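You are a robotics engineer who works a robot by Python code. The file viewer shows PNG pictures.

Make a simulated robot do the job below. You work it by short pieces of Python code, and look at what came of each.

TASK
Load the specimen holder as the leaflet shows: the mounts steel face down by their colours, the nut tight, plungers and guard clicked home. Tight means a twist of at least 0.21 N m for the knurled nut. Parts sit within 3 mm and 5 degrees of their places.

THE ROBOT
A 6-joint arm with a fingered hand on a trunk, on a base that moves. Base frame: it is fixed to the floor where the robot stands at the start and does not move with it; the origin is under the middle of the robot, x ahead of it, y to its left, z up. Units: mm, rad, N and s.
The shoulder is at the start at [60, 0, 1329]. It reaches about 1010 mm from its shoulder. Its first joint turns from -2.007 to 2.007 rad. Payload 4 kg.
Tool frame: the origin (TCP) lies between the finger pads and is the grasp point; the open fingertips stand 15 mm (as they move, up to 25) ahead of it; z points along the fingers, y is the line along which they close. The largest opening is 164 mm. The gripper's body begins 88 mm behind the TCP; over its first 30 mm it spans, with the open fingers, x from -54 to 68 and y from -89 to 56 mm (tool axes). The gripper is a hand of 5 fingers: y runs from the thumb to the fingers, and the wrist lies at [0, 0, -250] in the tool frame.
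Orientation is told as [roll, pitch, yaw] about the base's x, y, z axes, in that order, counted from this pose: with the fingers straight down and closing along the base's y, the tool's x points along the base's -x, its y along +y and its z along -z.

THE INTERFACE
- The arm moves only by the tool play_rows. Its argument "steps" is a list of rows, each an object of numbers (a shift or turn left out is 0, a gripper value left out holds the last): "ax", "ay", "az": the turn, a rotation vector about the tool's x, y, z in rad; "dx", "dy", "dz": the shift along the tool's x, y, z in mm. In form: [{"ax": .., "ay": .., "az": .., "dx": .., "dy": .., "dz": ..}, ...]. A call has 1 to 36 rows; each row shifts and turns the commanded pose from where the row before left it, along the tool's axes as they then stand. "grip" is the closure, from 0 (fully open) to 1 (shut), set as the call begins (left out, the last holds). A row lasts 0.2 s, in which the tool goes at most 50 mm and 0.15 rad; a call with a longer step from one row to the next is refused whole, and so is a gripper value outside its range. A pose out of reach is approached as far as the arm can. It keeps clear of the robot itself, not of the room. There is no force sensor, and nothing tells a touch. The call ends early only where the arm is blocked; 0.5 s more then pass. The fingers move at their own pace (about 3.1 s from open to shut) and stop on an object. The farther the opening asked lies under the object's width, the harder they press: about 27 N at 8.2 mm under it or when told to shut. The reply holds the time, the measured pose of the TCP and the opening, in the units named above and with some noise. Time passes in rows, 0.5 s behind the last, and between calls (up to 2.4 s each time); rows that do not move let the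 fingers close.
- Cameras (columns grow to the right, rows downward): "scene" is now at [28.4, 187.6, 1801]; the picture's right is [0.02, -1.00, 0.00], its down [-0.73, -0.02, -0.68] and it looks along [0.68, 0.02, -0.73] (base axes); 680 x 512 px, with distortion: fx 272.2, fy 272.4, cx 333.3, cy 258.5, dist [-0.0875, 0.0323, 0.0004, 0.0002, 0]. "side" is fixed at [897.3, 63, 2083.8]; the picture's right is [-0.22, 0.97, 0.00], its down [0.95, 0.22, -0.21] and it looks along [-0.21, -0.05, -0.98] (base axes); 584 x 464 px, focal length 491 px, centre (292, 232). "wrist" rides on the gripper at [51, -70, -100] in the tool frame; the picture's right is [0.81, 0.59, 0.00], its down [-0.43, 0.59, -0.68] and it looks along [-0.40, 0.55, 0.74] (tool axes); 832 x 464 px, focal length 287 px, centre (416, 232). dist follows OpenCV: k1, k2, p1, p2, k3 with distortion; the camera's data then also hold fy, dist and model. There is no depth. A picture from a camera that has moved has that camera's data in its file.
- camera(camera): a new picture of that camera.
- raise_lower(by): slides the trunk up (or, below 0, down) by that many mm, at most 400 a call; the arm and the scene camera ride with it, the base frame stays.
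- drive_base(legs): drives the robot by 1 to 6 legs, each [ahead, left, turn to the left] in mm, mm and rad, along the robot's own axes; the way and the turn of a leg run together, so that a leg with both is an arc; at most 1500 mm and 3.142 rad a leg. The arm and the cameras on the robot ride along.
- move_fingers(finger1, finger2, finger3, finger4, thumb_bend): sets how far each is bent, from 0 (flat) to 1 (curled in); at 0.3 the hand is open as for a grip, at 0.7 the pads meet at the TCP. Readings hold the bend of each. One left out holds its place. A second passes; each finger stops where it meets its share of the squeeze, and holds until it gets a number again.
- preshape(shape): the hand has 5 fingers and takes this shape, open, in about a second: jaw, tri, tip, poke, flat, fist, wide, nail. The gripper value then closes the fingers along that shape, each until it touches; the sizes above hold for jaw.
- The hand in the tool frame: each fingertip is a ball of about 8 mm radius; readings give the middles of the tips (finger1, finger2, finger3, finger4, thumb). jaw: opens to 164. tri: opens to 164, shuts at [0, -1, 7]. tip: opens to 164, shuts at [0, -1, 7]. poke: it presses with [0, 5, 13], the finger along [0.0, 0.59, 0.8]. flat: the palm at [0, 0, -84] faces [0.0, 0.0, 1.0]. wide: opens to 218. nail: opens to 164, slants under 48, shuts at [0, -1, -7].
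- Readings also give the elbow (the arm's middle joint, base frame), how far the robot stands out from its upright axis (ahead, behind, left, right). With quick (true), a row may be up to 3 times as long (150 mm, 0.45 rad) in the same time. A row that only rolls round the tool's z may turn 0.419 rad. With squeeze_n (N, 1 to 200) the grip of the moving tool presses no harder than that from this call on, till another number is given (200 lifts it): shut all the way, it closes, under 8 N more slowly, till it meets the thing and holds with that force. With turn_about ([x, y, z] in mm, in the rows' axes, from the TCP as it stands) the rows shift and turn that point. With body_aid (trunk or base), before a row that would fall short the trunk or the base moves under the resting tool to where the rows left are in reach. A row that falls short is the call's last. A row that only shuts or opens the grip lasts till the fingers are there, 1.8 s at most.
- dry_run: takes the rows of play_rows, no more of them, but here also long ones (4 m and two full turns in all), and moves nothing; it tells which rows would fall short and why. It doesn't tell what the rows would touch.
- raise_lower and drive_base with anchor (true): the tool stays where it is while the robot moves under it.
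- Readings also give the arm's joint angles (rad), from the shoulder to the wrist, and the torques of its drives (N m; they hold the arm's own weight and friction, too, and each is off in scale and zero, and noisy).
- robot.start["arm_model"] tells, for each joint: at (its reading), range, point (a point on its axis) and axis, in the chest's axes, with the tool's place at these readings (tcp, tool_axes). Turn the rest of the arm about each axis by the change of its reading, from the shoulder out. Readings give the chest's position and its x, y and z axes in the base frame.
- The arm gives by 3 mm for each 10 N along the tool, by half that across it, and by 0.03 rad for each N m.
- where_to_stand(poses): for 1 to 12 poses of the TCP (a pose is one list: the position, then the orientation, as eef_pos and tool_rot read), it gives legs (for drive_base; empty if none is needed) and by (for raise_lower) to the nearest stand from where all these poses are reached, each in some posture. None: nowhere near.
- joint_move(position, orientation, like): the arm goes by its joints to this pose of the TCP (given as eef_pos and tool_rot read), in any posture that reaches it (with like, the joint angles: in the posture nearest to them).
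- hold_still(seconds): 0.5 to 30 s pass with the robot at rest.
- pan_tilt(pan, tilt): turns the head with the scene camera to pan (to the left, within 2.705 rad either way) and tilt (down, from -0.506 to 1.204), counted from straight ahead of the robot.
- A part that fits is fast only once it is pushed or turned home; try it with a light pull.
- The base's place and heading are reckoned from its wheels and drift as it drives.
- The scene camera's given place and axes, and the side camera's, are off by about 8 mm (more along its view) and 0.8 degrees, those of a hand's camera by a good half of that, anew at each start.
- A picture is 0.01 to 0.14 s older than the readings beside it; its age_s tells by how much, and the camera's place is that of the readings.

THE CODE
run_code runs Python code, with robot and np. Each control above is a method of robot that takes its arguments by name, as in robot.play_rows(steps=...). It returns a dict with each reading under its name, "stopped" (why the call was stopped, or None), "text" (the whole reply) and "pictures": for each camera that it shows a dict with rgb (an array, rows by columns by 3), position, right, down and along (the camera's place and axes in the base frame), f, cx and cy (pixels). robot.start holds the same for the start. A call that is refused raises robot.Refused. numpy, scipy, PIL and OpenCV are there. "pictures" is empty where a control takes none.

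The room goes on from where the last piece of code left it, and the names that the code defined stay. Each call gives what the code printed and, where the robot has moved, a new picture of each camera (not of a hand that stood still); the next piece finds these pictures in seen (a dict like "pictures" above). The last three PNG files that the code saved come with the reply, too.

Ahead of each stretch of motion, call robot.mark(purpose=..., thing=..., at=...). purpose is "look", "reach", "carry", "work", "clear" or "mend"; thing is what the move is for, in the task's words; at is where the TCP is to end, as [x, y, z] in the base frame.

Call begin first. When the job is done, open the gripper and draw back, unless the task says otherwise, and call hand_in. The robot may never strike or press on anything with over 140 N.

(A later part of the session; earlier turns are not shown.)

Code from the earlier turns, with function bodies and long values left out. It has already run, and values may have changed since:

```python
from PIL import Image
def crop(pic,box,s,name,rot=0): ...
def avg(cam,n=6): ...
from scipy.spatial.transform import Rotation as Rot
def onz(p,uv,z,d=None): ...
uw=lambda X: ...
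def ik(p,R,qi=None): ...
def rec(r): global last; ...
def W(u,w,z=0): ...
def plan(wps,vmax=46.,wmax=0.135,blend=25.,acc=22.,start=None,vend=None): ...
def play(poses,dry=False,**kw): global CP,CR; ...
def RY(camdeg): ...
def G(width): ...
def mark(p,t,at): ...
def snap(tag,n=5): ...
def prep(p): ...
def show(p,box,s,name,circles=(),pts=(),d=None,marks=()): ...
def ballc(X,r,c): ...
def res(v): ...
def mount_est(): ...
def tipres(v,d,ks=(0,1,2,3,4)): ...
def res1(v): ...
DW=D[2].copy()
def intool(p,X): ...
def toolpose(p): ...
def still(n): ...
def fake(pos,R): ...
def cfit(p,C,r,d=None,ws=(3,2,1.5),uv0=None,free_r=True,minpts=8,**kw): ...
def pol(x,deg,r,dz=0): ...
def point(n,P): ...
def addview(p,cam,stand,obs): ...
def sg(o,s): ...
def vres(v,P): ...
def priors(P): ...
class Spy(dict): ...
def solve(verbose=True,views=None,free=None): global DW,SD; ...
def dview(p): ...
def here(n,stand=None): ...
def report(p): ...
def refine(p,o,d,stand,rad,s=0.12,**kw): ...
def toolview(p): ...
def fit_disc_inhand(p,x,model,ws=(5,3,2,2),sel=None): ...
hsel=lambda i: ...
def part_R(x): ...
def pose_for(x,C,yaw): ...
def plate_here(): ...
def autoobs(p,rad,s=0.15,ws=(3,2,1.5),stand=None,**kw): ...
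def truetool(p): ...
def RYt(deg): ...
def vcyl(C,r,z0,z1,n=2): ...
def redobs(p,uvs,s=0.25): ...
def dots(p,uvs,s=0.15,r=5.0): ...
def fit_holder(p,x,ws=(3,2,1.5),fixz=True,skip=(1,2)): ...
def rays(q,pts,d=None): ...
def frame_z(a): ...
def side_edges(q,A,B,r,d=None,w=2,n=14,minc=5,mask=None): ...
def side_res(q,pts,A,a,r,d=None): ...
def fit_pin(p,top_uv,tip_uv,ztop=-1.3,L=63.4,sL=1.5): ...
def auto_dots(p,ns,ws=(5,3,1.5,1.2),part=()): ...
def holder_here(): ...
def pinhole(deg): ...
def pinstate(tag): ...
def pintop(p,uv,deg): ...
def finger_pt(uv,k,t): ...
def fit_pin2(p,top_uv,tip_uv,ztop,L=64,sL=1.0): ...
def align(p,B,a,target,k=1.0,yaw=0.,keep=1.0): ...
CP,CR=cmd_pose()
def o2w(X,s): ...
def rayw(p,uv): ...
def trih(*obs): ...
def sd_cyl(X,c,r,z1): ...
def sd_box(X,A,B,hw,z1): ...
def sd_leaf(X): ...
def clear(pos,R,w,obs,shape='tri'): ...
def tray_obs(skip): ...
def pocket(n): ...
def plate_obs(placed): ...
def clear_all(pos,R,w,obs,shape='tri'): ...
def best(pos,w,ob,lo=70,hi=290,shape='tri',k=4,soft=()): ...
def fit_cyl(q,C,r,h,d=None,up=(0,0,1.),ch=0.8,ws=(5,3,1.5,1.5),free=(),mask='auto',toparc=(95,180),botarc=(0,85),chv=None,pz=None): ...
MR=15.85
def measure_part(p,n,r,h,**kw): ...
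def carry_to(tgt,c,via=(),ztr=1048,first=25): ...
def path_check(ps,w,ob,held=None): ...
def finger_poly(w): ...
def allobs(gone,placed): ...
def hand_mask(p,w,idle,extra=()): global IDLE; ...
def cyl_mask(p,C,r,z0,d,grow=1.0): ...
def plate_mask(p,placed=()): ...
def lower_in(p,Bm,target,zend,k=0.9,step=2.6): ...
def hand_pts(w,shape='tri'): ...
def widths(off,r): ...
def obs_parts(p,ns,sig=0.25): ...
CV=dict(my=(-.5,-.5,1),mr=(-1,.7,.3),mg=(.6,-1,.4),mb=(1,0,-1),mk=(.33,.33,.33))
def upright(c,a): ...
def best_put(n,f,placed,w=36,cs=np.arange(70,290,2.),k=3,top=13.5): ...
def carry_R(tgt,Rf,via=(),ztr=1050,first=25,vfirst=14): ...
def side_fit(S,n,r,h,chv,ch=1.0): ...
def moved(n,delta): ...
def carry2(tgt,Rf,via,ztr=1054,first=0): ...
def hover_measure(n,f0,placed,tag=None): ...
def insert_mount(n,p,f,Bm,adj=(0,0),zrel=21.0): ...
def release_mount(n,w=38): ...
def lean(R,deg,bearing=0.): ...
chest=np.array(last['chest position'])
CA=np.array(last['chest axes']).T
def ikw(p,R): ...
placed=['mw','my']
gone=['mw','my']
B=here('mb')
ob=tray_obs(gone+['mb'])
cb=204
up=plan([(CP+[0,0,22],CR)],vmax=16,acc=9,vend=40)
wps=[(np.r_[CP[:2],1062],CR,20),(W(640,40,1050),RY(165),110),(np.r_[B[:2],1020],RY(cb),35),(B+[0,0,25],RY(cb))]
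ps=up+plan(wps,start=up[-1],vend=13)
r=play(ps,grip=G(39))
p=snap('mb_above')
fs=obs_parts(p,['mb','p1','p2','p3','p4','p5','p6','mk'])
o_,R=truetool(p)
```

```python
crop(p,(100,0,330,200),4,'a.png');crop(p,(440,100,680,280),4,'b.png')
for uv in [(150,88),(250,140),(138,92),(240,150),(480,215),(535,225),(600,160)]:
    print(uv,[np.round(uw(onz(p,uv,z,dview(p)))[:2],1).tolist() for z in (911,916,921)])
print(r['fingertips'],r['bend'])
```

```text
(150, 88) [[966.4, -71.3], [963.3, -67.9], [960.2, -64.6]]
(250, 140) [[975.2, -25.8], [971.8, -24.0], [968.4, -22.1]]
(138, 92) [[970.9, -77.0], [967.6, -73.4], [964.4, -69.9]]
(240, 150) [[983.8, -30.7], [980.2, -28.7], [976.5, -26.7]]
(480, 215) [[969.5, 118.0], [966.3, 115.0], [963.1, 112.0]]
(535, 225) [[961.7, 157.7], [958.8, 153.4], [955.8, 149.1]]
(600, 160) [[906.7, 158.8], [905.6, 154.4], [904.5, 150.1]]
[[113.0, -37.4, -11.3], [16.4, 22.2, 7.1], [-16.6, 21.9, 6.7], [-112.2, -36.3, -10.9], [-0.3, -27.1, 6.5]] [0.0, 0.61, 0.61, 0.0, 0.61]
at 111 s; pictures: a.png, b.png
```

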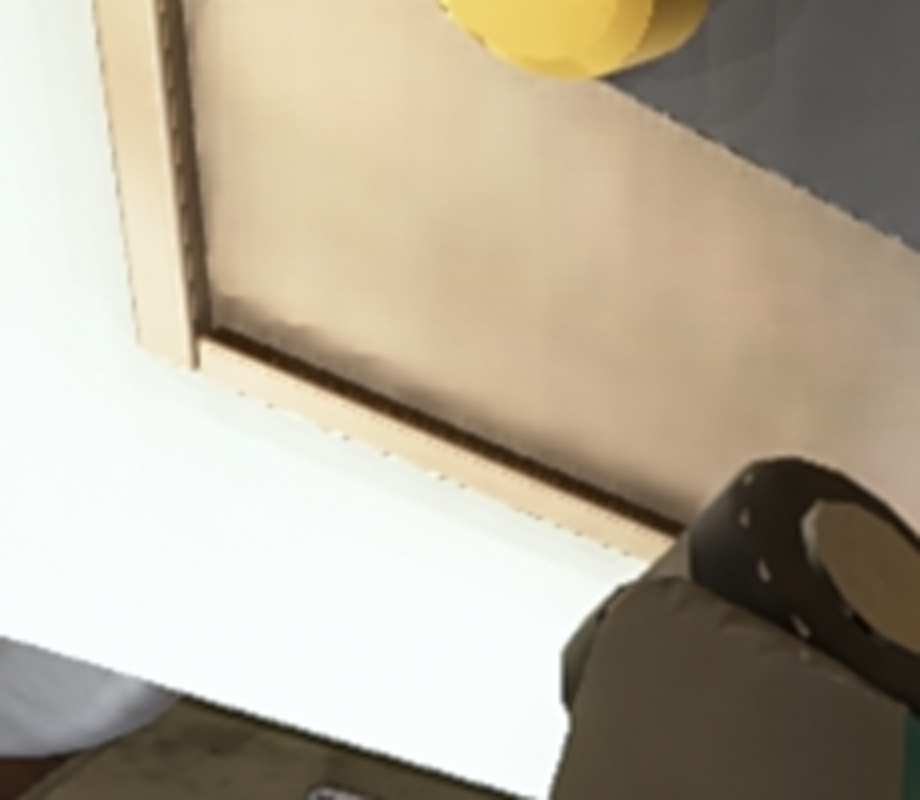

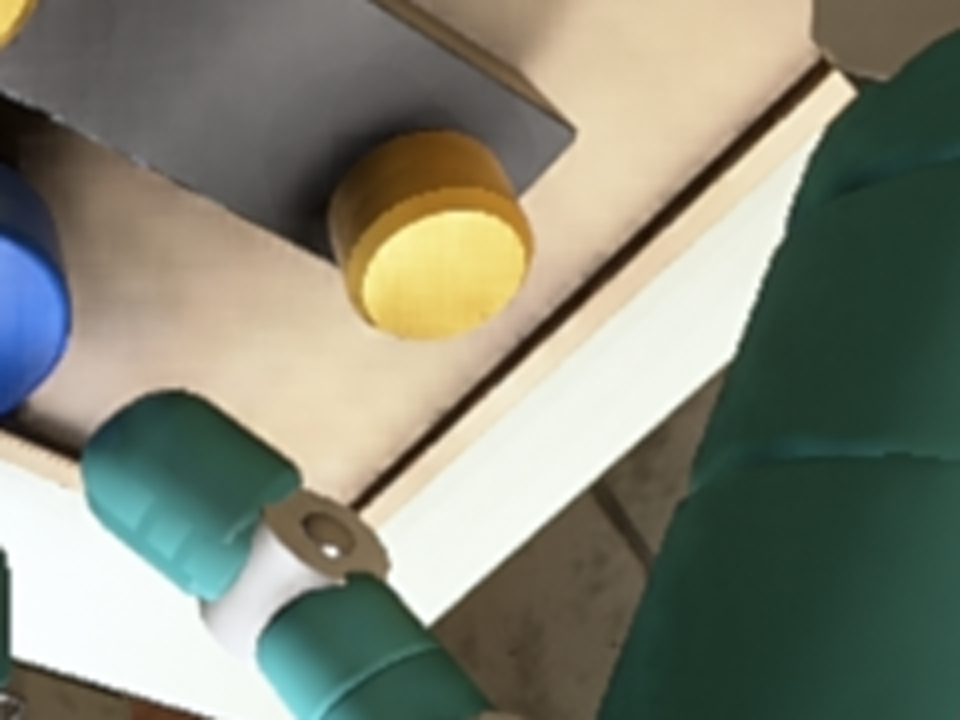

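```python
def pick_down(n,p,top,k=1.0,step=7.):
    o_,R=truetool(p);t=here(n)+[0,0,top]-k*(o_-CP);t1=np.r_[t[:2],CP[2]-2]
    nn=int(np.ceil((t1[2]-t[2])/step))
    return [(t1,CR)]+[(t1+(t-t1)*(i+1)/nn,CR) for i in range(nn)]
tq=np.array(last['joint torques'])
r=play(pick_down('mb',p,6.8));print(np.array(r['joint torques'])-tq)
r=play(still(1),grip=G(22));print(r['bend'],r['fingertips'],np.array(r['joint torques'])-tq)
mark('carry','blue mount',pocket('mb')+[0,0,21])
r=play(plan([(CP+[0,0,34],CR)],vmax=14,acc=6));print(r['bend'],r['fingertips'])
p=snap('mb_held');q=toolview(p);q['occ']=hand_mask(p,29,max(r['bend'][0],r['bend'][3]))
f=fit_cyl(q,[0,0,6.8],MR,20,up=(0,0,-1),ch=1.0,free=('z','tilt'),pz=(6.8,1.5),chv=CV['mb']);print(f['C'],np.degrees(f['a'][:2]),f['e'],f['n'])
show(q,(340,100,530,270),5,'a.png',f['circles'],f['E'])
IDLE=0.28;best_put('mb',f,placed,top=15.5);IDLE=0;best_put('mb',f,placed,w=38,top=15.5)
```

```text
t 112.5 cmd [816.54 492.06 935.89] err [ 0.96 -0.46  0.61] rot err mrad [-2.    0.11 -0.49] w 36.7
[ 0.06 -1.74  0.14  0.66  0.08 -0.15 -0.16]
t 113.6 cmd [816.54 492.06 935.89] err [ 1.06 -0.46  0.61] rot err mrad [-2.    0.11 -0.49] w 28.3
[0.12, 0.63, 0.64, 0.12, 0.63] [[106.3, -34.1, -5.0], [13.1, 18.6, 5.9], [-12.7, 16.8, 6.8], [-106.3, -34.6, -4.1], [0.2, -20.9, 5.1]] [ 0.31 -1.46  0.49  0.68  0.04 -0.14 -0.05]
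t 114.9 cmd [816.54 492.06 969.89] err [ 1.56 -2.16 -0.89] rot err mrad [-2.    0.11 -0.49] w 28.3
[0.27, 0.63, 0.64, 0.27, 0.63] [[88.9, -28.4, 5.2], [13.1, 18.6, 5.9], [-12.7, 16.8, 6.8], [-89.9, -28.6, 5.0], [0.2, -20.9, 5.1]]
mb_held 43 cam in cmd [  49.23  -70.59 -100.31] rot [ 1.52 -2.93 -0.43]
[0.56 1.99 4.21] [1.59 2.01] 0.1183908605058992 [16, 30, 13]
   c 70.0 [('hub', 3.2), ('my', 5.0), ('stud', 9.7), ('hB', 17.4)]
   c 206.0 [('my', 1.3), ('hub', 3.8), ('hB', 5.4), ('stud', 12.4)]
   c 154.0 [('my', -0.2), ('mw', 0.6), ('stud', 7.8), ('hB', 14.9)]
   c 136.0 [('hub', 8.1), ('my', 9.1), ('mw', 11.5), ('stud', 16.2)]
   c 278.0 [('hub', 8.5), ('hB', 10.7), ('my', 10.8), ('mw', 14.4)]
   c 70.0 [('hub', 2.7), ('my', 4.6), ('stud', 9.6), ('hB', 16.8)]
at 115 s; pictures: scene, wrist, side, a.png
```

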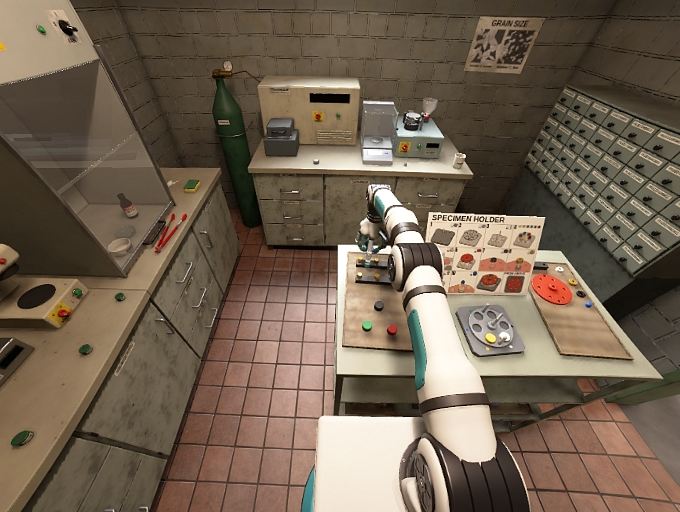

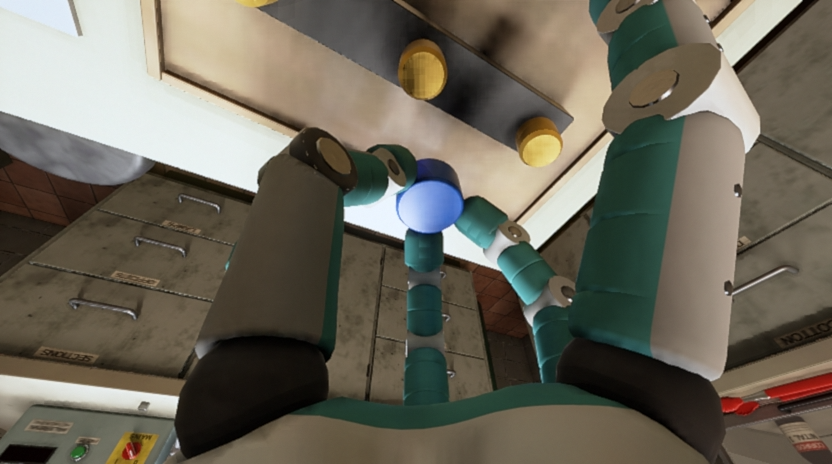

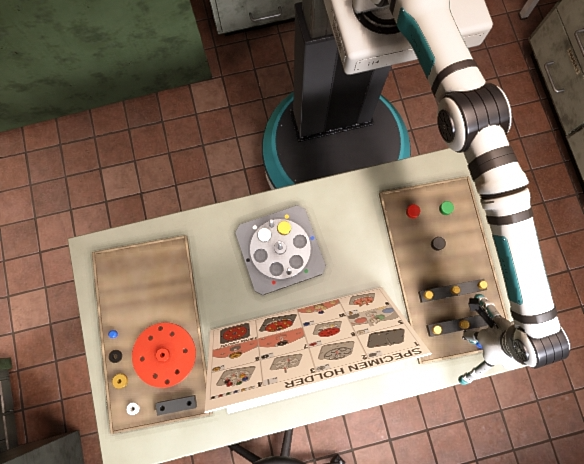

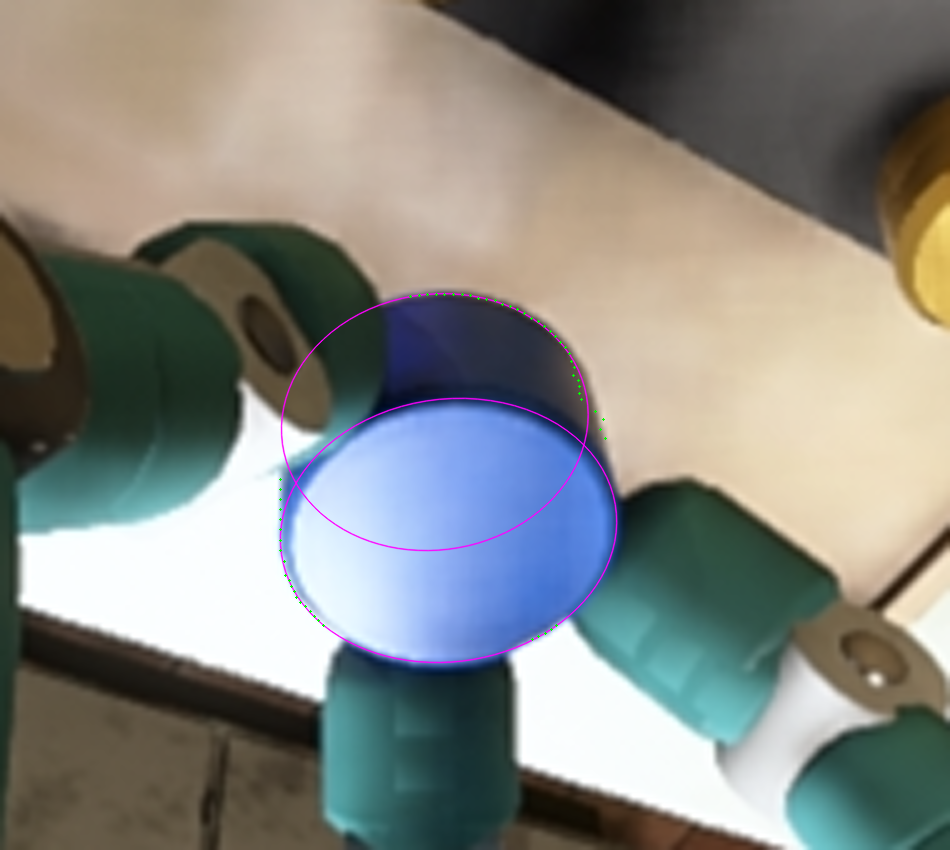

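```python
for cv_ in [(1,0,-1),(1,0.3,-0.3),(1,0,0),(0.5,0.5,-0.3),None]:
    g=fit_cyl(q,[0,0,6.8],MR,20,up=(0,0,-1),ch=1.0,free=('z','tilt'),pz=(6.8,1.0),chv=cv_);print(cv_,g['C'],np.degrees(g['a'][:2]),round(g['e'],2),g['n'])
CV['mb']=(1,0.3,-0.3)
f=fit_cyl(q,[0,0,6.8],MR,20,up=(0,0,-1),ch=1.0,free=('z','tilt'),pz=(6.8,1.0),chv=CV['mb'])
show(q,(340,100,530,270),5,'a.png',f['circles'],f['E'])
ob=plate_obs(placed)
for c in (66,70,74,128,132,136,140,144,200,204,208,212,274,278,282):
    out=[]
    for idle,w in ((0.28,29),(0.28,38),(0.14,38),(0,38)):
        IDLE=idle;Rr_=upright(c,f['a']);d=clear_all(pocket('mb')+[0,0,15.5]-Rr_@f['C'],Rr_,w,ob);out.append(sorted(d.items(),key=lambda t:t[1])[:2])
    print(c,out)
```

```text
(1, 0, -1) [0.61 1.92 4.14] [1.64 1.8 ] 0.11 [14, 29, 13]
(1, 0.3, -0.3) [0.59 1.76 3.92] [0.   1.45] 0.11 [17, 31, 12]
(1, 0, 0) [0.6  1.74 3.92] [0.01 1.38] 0.12 [17, 31, 12]
(0.5, 0.5, -0.3) [0.6  1.75 3.93] [0.04 1.33] 0.12 [17, 31, 12]
None [0.63 1.72 3.93] [0.12 1.32] 0.11 [17, 31, 12]
66 [[('my', 4.9), ('hub', 6.4)], [('my', 2.8), ('hub', 4.6)], [('my', 2.8), ('hub', 4.6)], [('my', 2.8), ('hub', 4.6)]]
70 [[('hub', 4.7), ('my', 6.3)], [('hub', 2.5), ('my', 4.5)], [('hub', 2.5), ('my', 4.5)], [('hub', 2.5), ('my', 4.5)]]
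74 [[('hub', 3.1), ('stud', 5.1)], [('hub', 0.6), ('stud', 5.8)], [('hub', 0.6), ('stud', 5.8)], [('hub', 0.6), ('stud', 5.8)]]
128 [[('mw', -7.0), ('hA', 1.3)], [('mw', -7.0), ('hA', 1.3)], [('mw', 3.3), ('hub', 3.9)], [('hub', 3.9), ('stud', 11.4)]]
132 [[('mw', -11.7), ('hA', 6.7)], [('mw', -11.7), ('hub', 6.0)], [('mw', 0.2), ('hub', 6.0)], [('hub', 6.0), ('my', 11.3)]]
136 [[('mw', -12.1), ('hub', 9.1)], [('mw', -12.1), ('hub', 8.1)], [('mw', -1.3), ('hub', 8.1)], [('hub', 8.1), ('my', 9.0)]]
140 [[('mw', -12.1), ('my', 7.8)], [('mw', -12.1), ('my', 6.8)], [('mw', -1.4), ('my', 6.8)], [('my', 6.8), ('hub', 10.3)]]
144 [[('mw', -11.9), ('my', 5.9)], [('mw', -11.9), ('my', 4.6)], [('mw', 0.1), ('my', 4.6)], [('my', 4.6), ('hub', 12.5)]]
200 [[('my', 0.7), ('hub', 8.1)], [('my', -1.7), ('hub', 7.4)], [('my', -1.7), ('hub', 7.4)], [('my', -1.7), ('hub', 7.4)]]
204 [[('my', 2.2), ('hub', 6.0)], [('my', 0.0), ('hub', 4.9)], [('my', 0.0), ('hub', 4.9)], [('my', 0.0), ('hub', 4.9)]]
208 [[('hB', 2.2), ('hub', 3.9)], [('my', 2.1), ('hB', 2.2)], [('my', 2.1), ('hub', 2.5)], [('my', 2.1), ('hub', 2.5)]]
212 [[('hB', -3.1), ('hub', 1.9)], [('hB', -3.1), ('hub', 0.1)], [('hub', 0.1), ('hB', 3.0)], [('hub', 0.1), ('my', 4.2)]]
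274 [[('mw', -12.1), ('hub', 7.0)], [('mw', -12.1), ('hub', 6.0)], [('mw', -0.4), ('hub', 6.0)], [('hub', 6.0), ('my', 12.8)]]
278 [[('mw', -12.1), ('hub', 9.2)], [('mw', -12.1), ('hub', 8.6)], [('mw', -2.0), ('hub', 8.6)], [('hub', 8.6), ('my', 10.8)]]
282 [[('mw', -12.1), ('my', 10.1)], [('mw', -12.1), ('my', 8.8)], [('mw', -2.1), ('my', 8.8)], [('my', 8.8), ('hB', 10.1)]]
at 115 s; pictures: a.png
```

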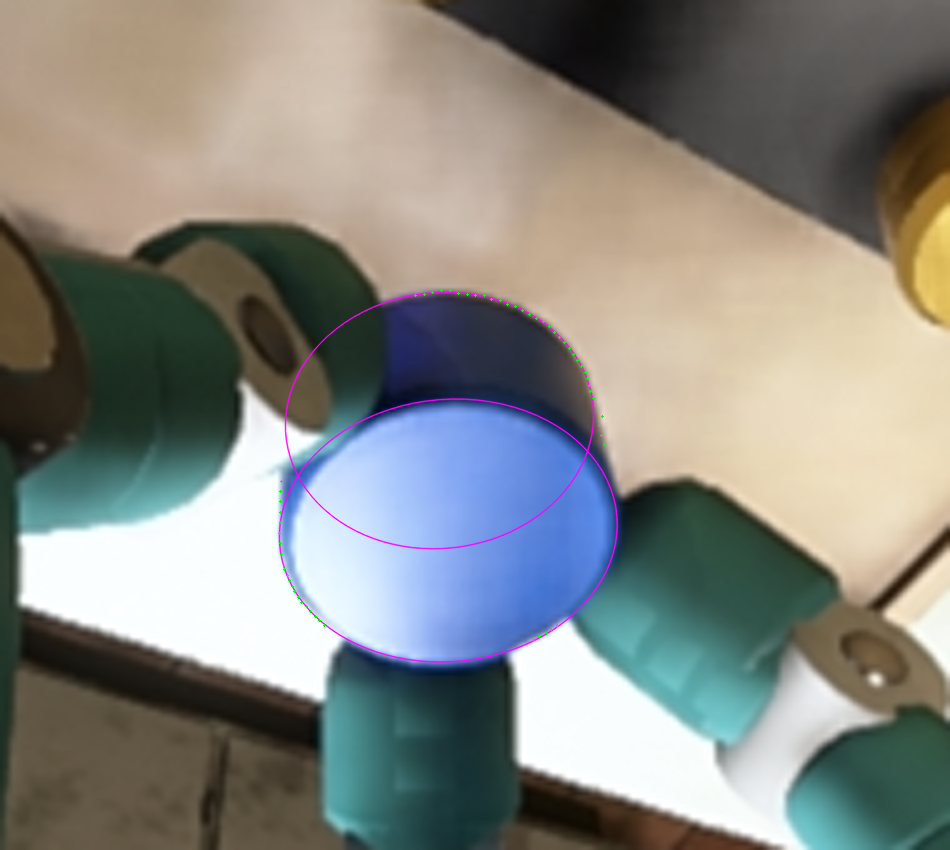

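```python
n='mb';gone=['mw','my','mb'];IDLE=0.28
Rf=upright(206,f['a']);tgt=pocket(n)+[0,0,24.5]-Rf@f['C']
ps=carry2(tgt,Rf,via=[(W(660,40,1045),RY(205),110)],first=0)
path_check(ps,29,allobs(gone,placed),held=(16,24));play(ps,dry=True)
```

```text
19 rows; least clearances [('hB', (5.9, 19)), ('Pmy', (6.9, 19)), ('hub', (7.7, 19)), ('stud', (12.7, 17)), ('p5', (20.8, 1)), ('hA', (22.8, 19))]
19 every row is in reach
at 115 s; pictures: scene, wrist, side
```

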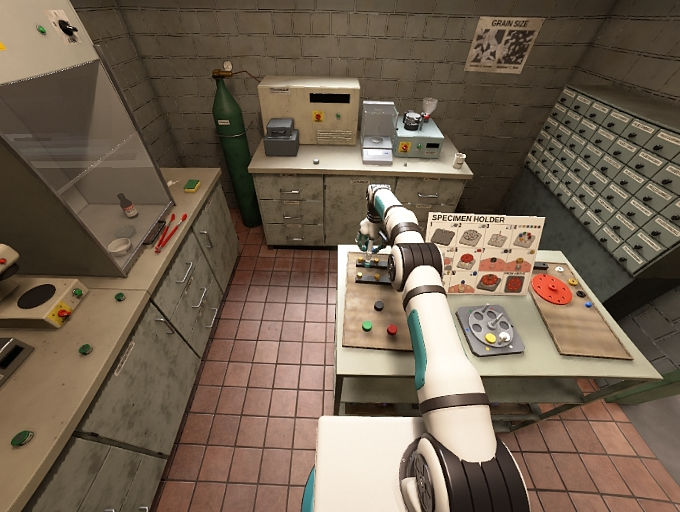

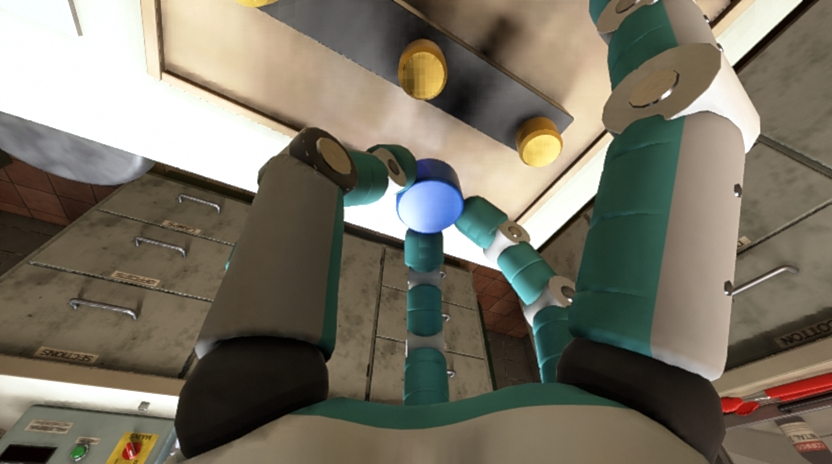

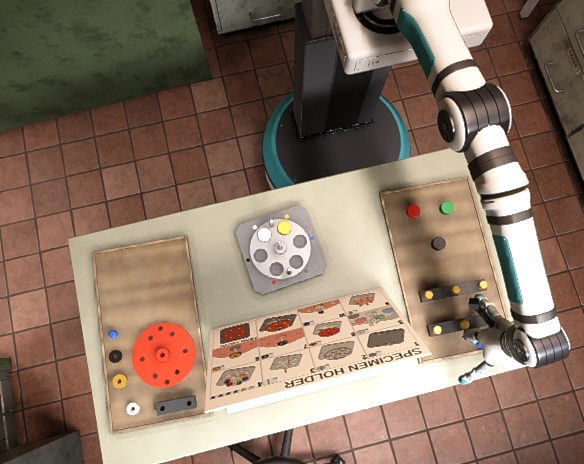

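```python
r=play(ps)
pp_,f,Bm=hover_measure(n,f,placed)
```

```text
t 119.9 cmd [676.5   39.05 958.29] err [ 0.6   1.35 -0.59] rot err mrad [ 0.78 -0.03  1.61] w 28.9
mb_hover 44 cam in cmd [ 48.87 -69.3  -99.19] rot [-1.41 -4.72 -3.95]
in hand [0.67 1.64 6.3 ] [-0.09 -0.13] 0.19 [17, 19, 10]
mb_hover {'dg': (0.0, -0.1), 'db': (-0.0, 0.2), 'dk': (-0.0, -0.1)} (array([-0.08, -0.29, -0.58]), array([ 0.41, -0.4 ,  0.78]))
err [-0.69 -0.82 -0.41] true-cmd [ 0.73  0.46 -1.46] lean [-0.08 -1.61]
pocket by holder fit - model [-1.47 -1.18  0.  ]
at 120 s; pictures: scene, wrist, side, a.png
```

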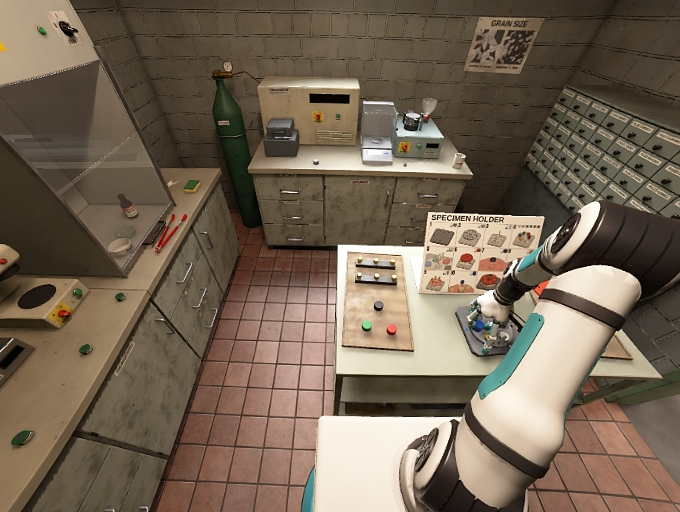

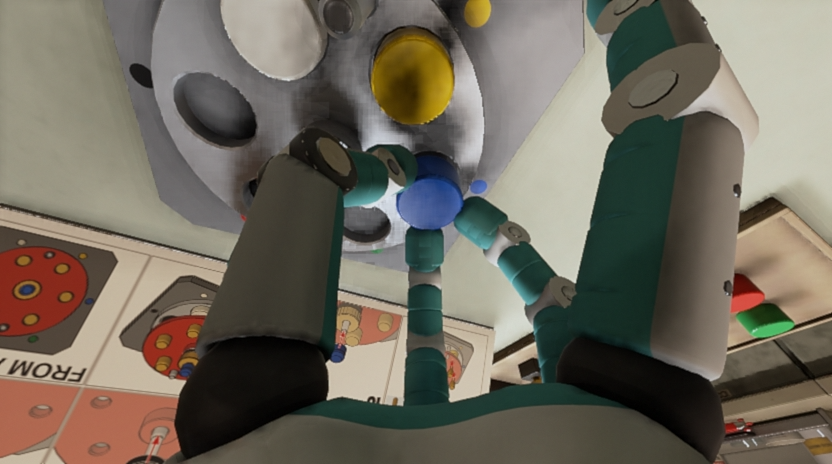

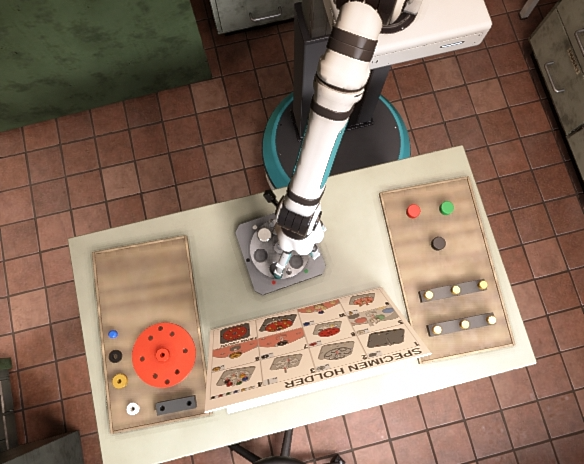

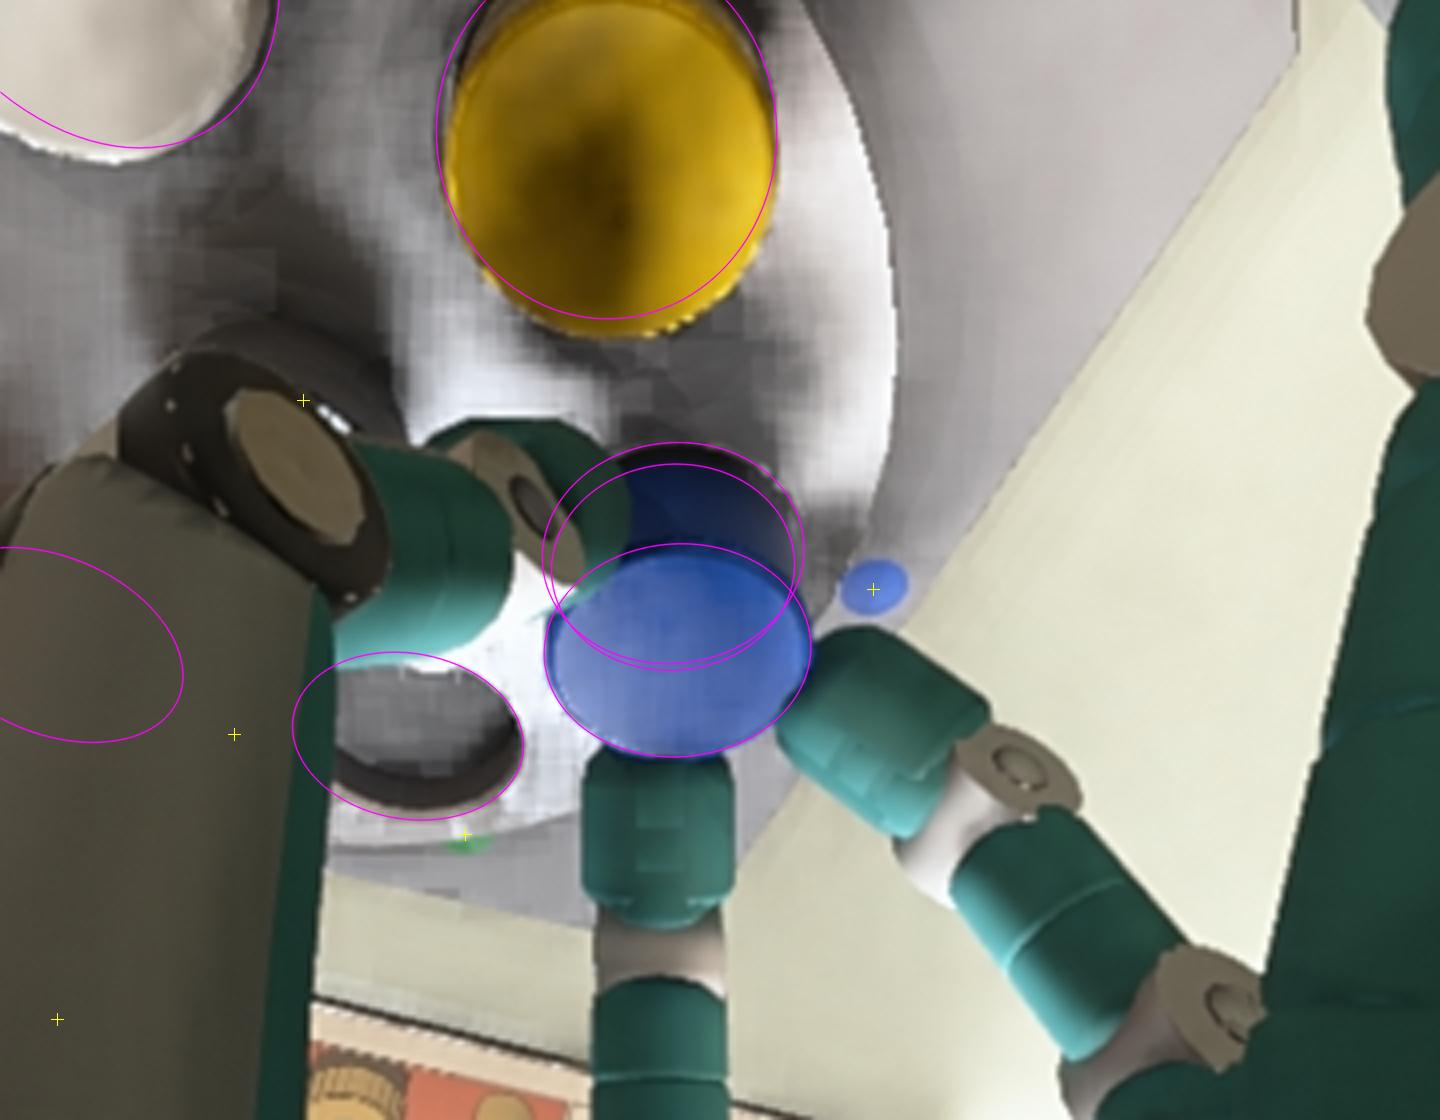

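```python
if insert_mount(n,pp_,f,Bm,adj=(-0.5,-0.4)): release_mount(n,36)
```

```text
t 121.1 cmd [675.43  37.96 952.63] err [0.47 1.34 0.47] rot err mrad [ 0.78 -0.03  1.61] w 28.9
mb_in 45 cam in cmd [ 49.09 -69.99 -99.86] rot [ 0.05 -4.73 -1.09]
torque change [-0.37  2.66  1.06  1.6  -0.4   0.5   0.01] z err change 1.0530607986471523 in hand shift px [-0.02  1.42] [[88.9, -28.4, 5.2], [13.1, 18.6, 5.9], [-12.7, 16.8, 6.8], [-88.7, -28.8, 4.3], [0.3, -19.9, 6.6]]
t 122.6 cmd [675.43  37.96 953.63] err [ 0.17  1.04 -0.63] rot err mrad [0.79 0.97 1.61] w 36.0
mb_released 46 cam in cmd [ 49.19 -70.31 -98.87] rot [-0.07 -3.11 -0.9 ]
top over holder [-0.05  0.03 10.  ]
at 123 s; pictures: scene, wrist, side, b.png, a.png
```

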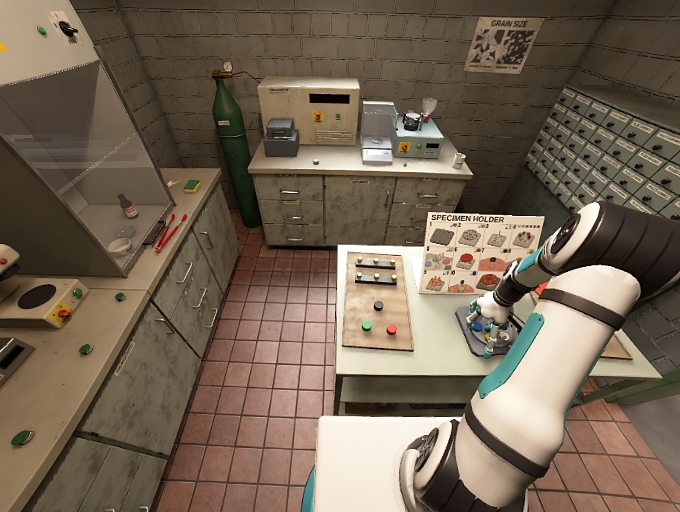

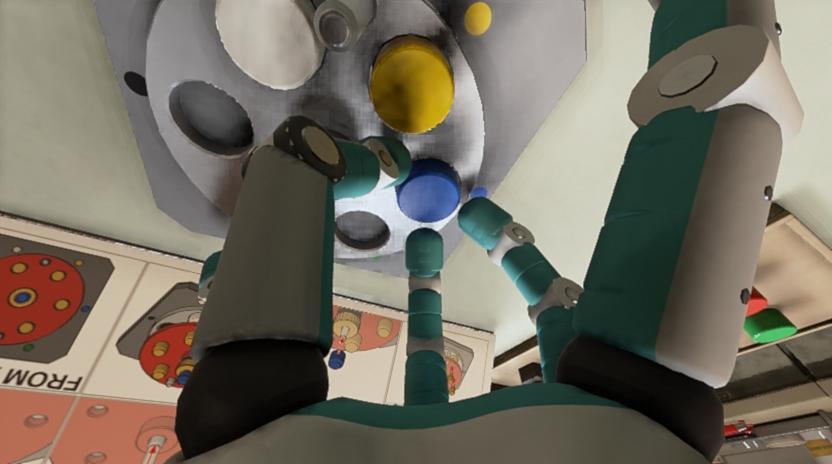

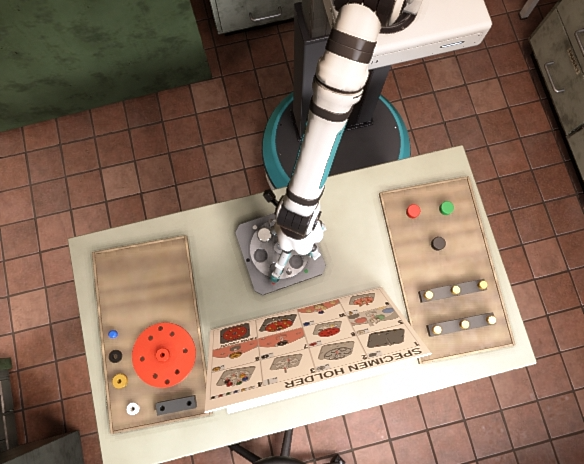

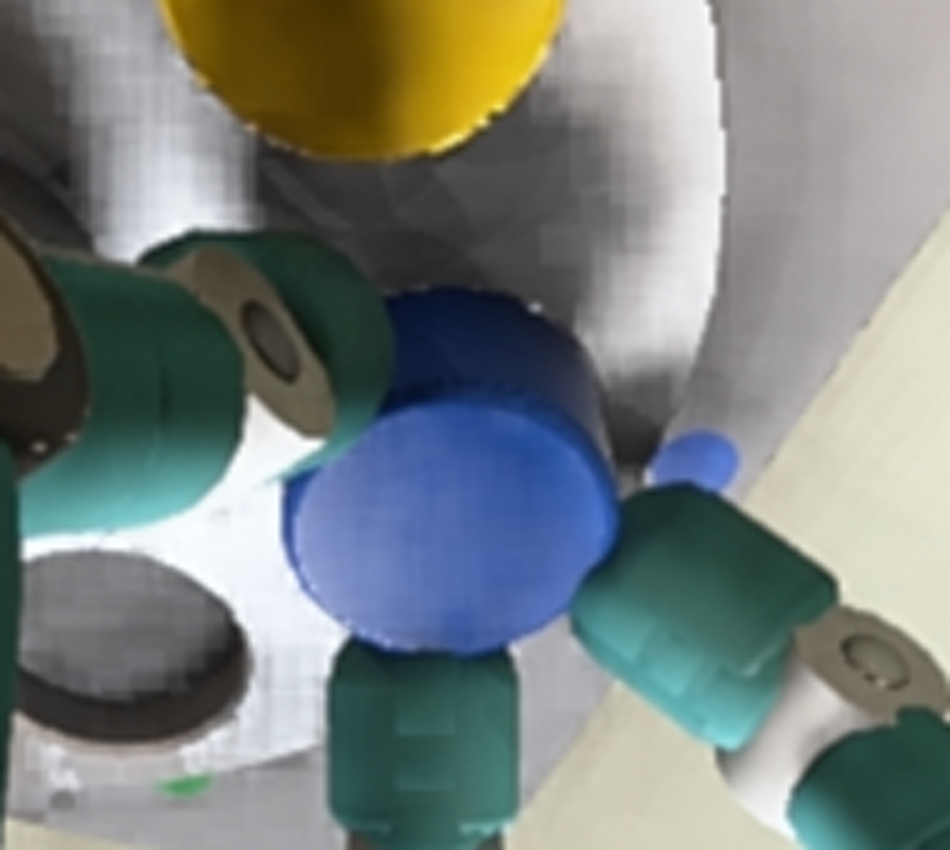

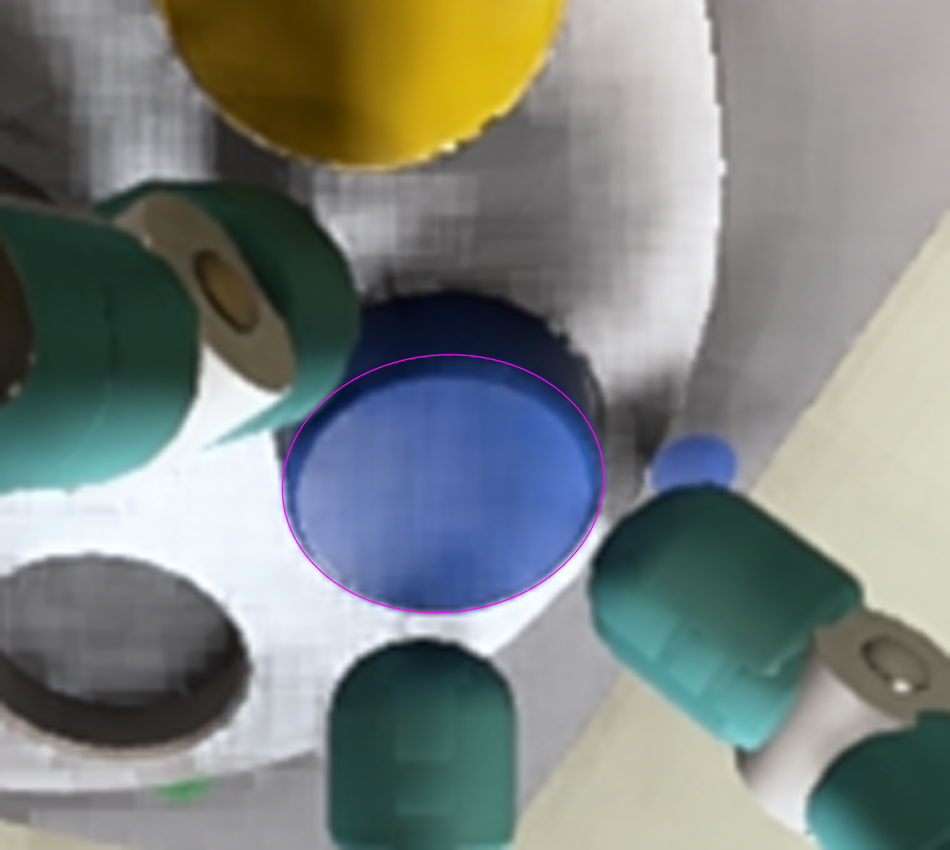

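```python
placed=['mw','my','mb'];n='mg'
def turn_table(pos_fn,ob,cs,wo=42):
    global IDLE
    out=[]
    for c in cs:
        m={}
        for idle,w in ((0,wo),(0.14,32),(0.28,29),(0.28,wo)):
            IDLE=idle;pos,R=pos_fn(c)
            for k,v in clear_all(pos,R,w,ob).items(): m[k]=min(m.get(k,999),v)
        out.append((c,sorted(m.items(),key=lambda t:t[1])[:3]))
    IDLE=0;v=np.array([o[1][0][1] for o in out])
    for i in sorted([i for i in range(len(cs)) if v[i]>=v[max(0,i-4):i+5].max()],key=lambda i:-v[i])[:6]: print('  ',out[i])
    return dict(out)
cs=np.arange(60,300,2)
for k,g_,pl_ in (('mg',[],[]),('mr',['mg'],['mg']),('mk',['mg','mr'],['mg','mr'])):
    print(k,'pick');T1=turn_table(lambda c:(here(k)+[0,0,6.5],RY(c)),tray_obs(gone+g_+[k]),cs)
    print(k,'put');T2=turn_table(lambda c:(pocket(k)+[0,0,21]-RY(c)@[0.5,1.7,0],RY(c)),plate_obs(placed+pl_),cs,36)
```

```text
mg pick
   (np.int64(116), [('mr', 30.2), ('mk', 36.9), ('p3', 125.0)])
   (np.int64(260), [('mr', 30.2), ('mk', 35.9), ('rack1', 63.0)])
   (np.int64(188), [('mk', 27.7), ('mr', 28.4), ('rack1', 118.7)])
   (np.int64(60), [('mr', 22.1), ('mk', 28.6), ('rack1', 74.9)])
mg put
   (np.int64(204), [('hub', 1.2), ('my', 1.7), ('stud', 7.6)])
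   (np.int64(298), [('hB', -0.7), ('hub', 2.1), ('stud', 6.1)])
   (np.int64(158), [('hub', -1.3), ('hB', -0.6), ('stud', 3.6)])
   (np.int64(96), [('hA', -5.1), ('mw', -3.7), ('mb', -0.0)])
   (np.int64(238), [('hA', -5.6), ('mw', -3.5), ('mb', 2.6)])
   (np.int64(120), [('hB', -7.5), ('mw', -4.5), ('mb', -4.4)])
mr pick
   (np.int64(164), [('mk', 43.9), ('p1', 131.3), ('leaf', 132.9)])
   (np.int64(232), [('mk', 41.0), ('rack1', 72.2), ('p1', 75.1)])
   (np.int64(98), [('mk', 40.8), ('p1', 130.7), ('rack1', 132.7)])
   (np.int64(298), [('mk', 17.4), ('rack1', 109.2), ('p3', 113.2)])
mr put
   (np.int64(94), [('hub', 0.7), ('mw', 1.4), ('mg', 6.0)])
   (np.int64(298), [('mg', 0.7), ('hub', 7.6), ('hB', 10.7)])
   (np.int64(140), [('hub', -0.8), ('hB', -0.6), ('stud', 4.1)])
   (np.int64(202), [('hA', -5.4), ('my', -4.4), ('mg', -2.0)])
   (np.int64(60), [('hA', -5.9), ('my', -4.5), ('mg', -4.4)])
   (np.int64(180), [('hB', -7.1), ('my', -6.8), ('mg', 1.9)])
mk pick
   (np.int64(140), [('p1', 58.9), ('p2', 60.4), ('rack1', 60.6)])
   (np.int64(96), [('p2', 47.4), ('rack1', 49.6), ('p3', 55.1)])
   (np.int64(298), [('rack1', 23.6), ('p3', 26.5), ('p2', 54.6)])
   (np.int64(274), [('rack1', 1.7), ('p3', 3.6), ('p2', 26.9)])
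   (np.int64(228), [('rack1', -1.2), ('p1', 0.2), ('p2', 27.3)])
mk put
   (np.int64(240), [('mr', 1.4), ('mw', 1.9), ('hub', 8.3)])
   (np.int64(144), [('mr', -1.9), ('mb', -1.2), ('mw', 1.3)])
   (np.int64(146), [('mr', -1.9), ('my', -1.1), ('mb', 2.1)])
   (np.int64(188), [('hA', -2.6), ('stud', -2.3), ('hub', -1.3)])
   (np.int64(86), [('hB', -3.2), ('mg', -1.1), ('hub', 1.9)])
   (np.int64(174), [('hA', -4.0), ('my', -1.9), ('hub', 4.0)])
at 123 s; pictures: none, as the robot has not moved
```

```python
def go_above(n,c,dz=25,via=None,first=22,ztr=1062,grip=None,names=None,w=36,ob=None):
    global IDLE
    IDLE=0;X=here(n)
    up=plan([(CP+[0,0,first],CR)],vmax=16,acc=9,vend=40)
    wps=[(np.r_[CP[:2],ztr],CR,20)]+(via or [])+[(np.r_[X[:2],X[2]+75],RY(c),45),(X+[0,0,dz],RY(c))]
    ps=up+plan(wps,start=up[-1],vend=13);path_check(ps,w,allobs(gone+[n],placed) if ob is None else ob)
    return ps
def above_measure(n,names,w=36):
    p=snap(n+'_above');p['occ']=hand_mask(p,w,0.)
    fs=obs_parts(p,names);solve(False);report(p)
    o_,R=truetool(p);print('true-cmd',o_-CP,'part - true',here(n)-o_)
    show(p,(200,0,680,400),2,'a.png',[c for f in fs.values() for c in f['circles']],d=DW);return p
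ps=go_above('mg',198,via=[(W(625,-120,1055),RY(202),60)])
mark('reach','green mount',here('mg')+[0,0,6])
r=play(ps)
p=above_measure('mg',['mg','mr','mk','p2','p3'])
```

```text
17 rows; least clearances [('Pmb', (-0.7, 1)), ('Pmy', (2.0, 1)), ('hub', (5.9, 1)), ('stud', (13.8, 1)), ('hA', (18.0, 1)), ('hB', (18.9, 1))]
t 127.1 cmd [515.97 372.87 956.15] err [ 1.63 -1.47 -1.05] rot err mrad [ 1.82 -1.3   2.24] w 34.8
mg_above 47 cam in cmd [ 49.57 -71.17 -98.75] rot [-2.72 -4.01 -0.12]
skip mg 0.26 [45, 5, 12]
skip mk 0.0 [0, 0, 0]
skip p2 0.0 [0, 0, 0]
skip p3 0.14 [4, 16, 24]
mg_above {'mr': (-0.0, -0.0)} (array([-0.44, -0.16, -0.3 ]), array([ 0.14, -0.28, -0.04]))
true-cmd [ 0.44 -1.55 -1.96] part - true [ -0.48   1.61 -23.05]
at 127 s; pictures: scene, wrist, side, a.png
```

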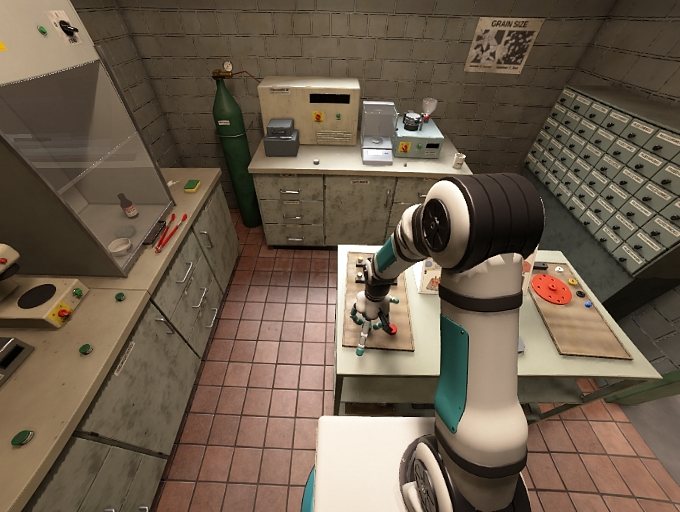

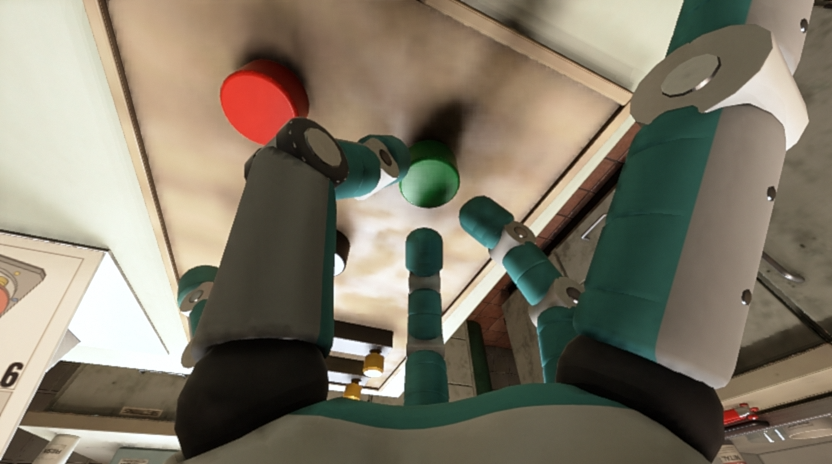

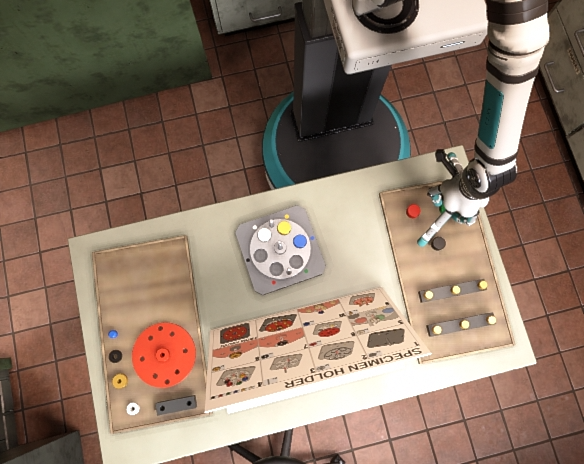

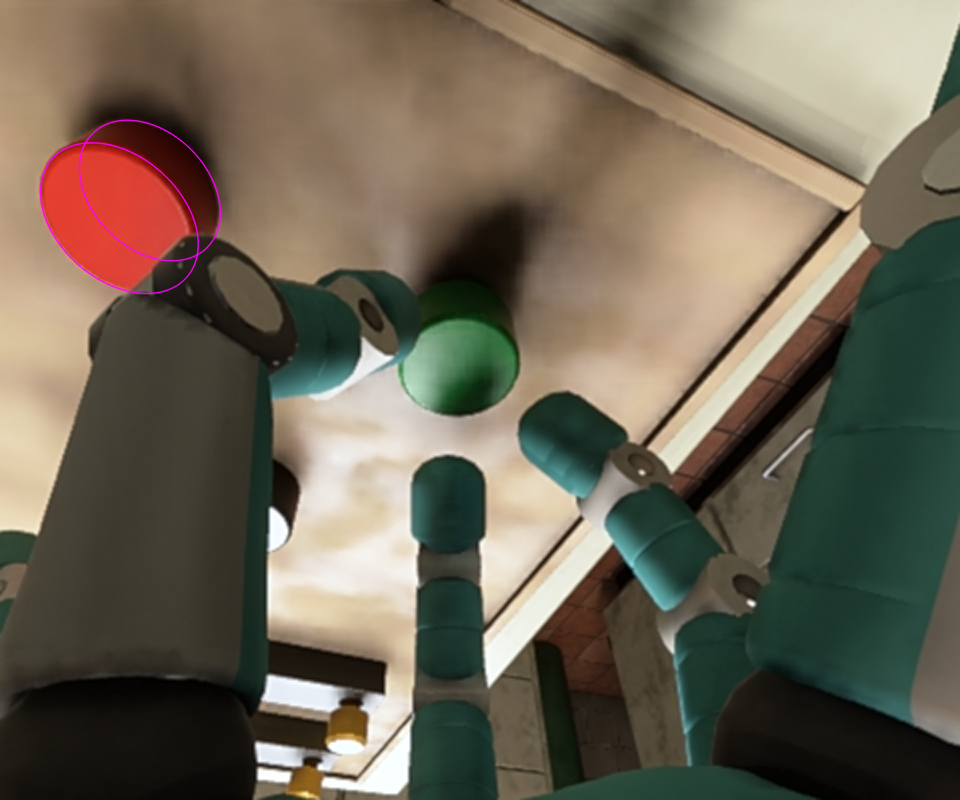

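```python
def noteal(p):
    prep(p);p['teal']=np.zeros_like(p['teal']);return p
noteal(p);p=p;fs=obs_parts(p,['mg']);solve(False);report(p)
o_,R=truetool(p);print('true-cmd',o_-CP,'part - true',here('mg')-o_,[(g['e'],g['n']) for g in fs.values()])
show(p,(340,100,530,270),5,'a.png',[c for g in fs.values() for c in g['circles']],[e for g in fs.values() for e in g['E']],d=DW)
```

```text
skip mg 0.27 [57, 4, 13]
mg_above {'mr': (-0.0, -0.0)} (array([-0.44, -0.16, -0.3 ]), array([ 0.14, -0.28, -0.04]))
true-cmd [ 0.44 -1.55 -1.96] part - true [ -0.48   1.61 -23.05] []
at 127 s; pictures: a.png
```

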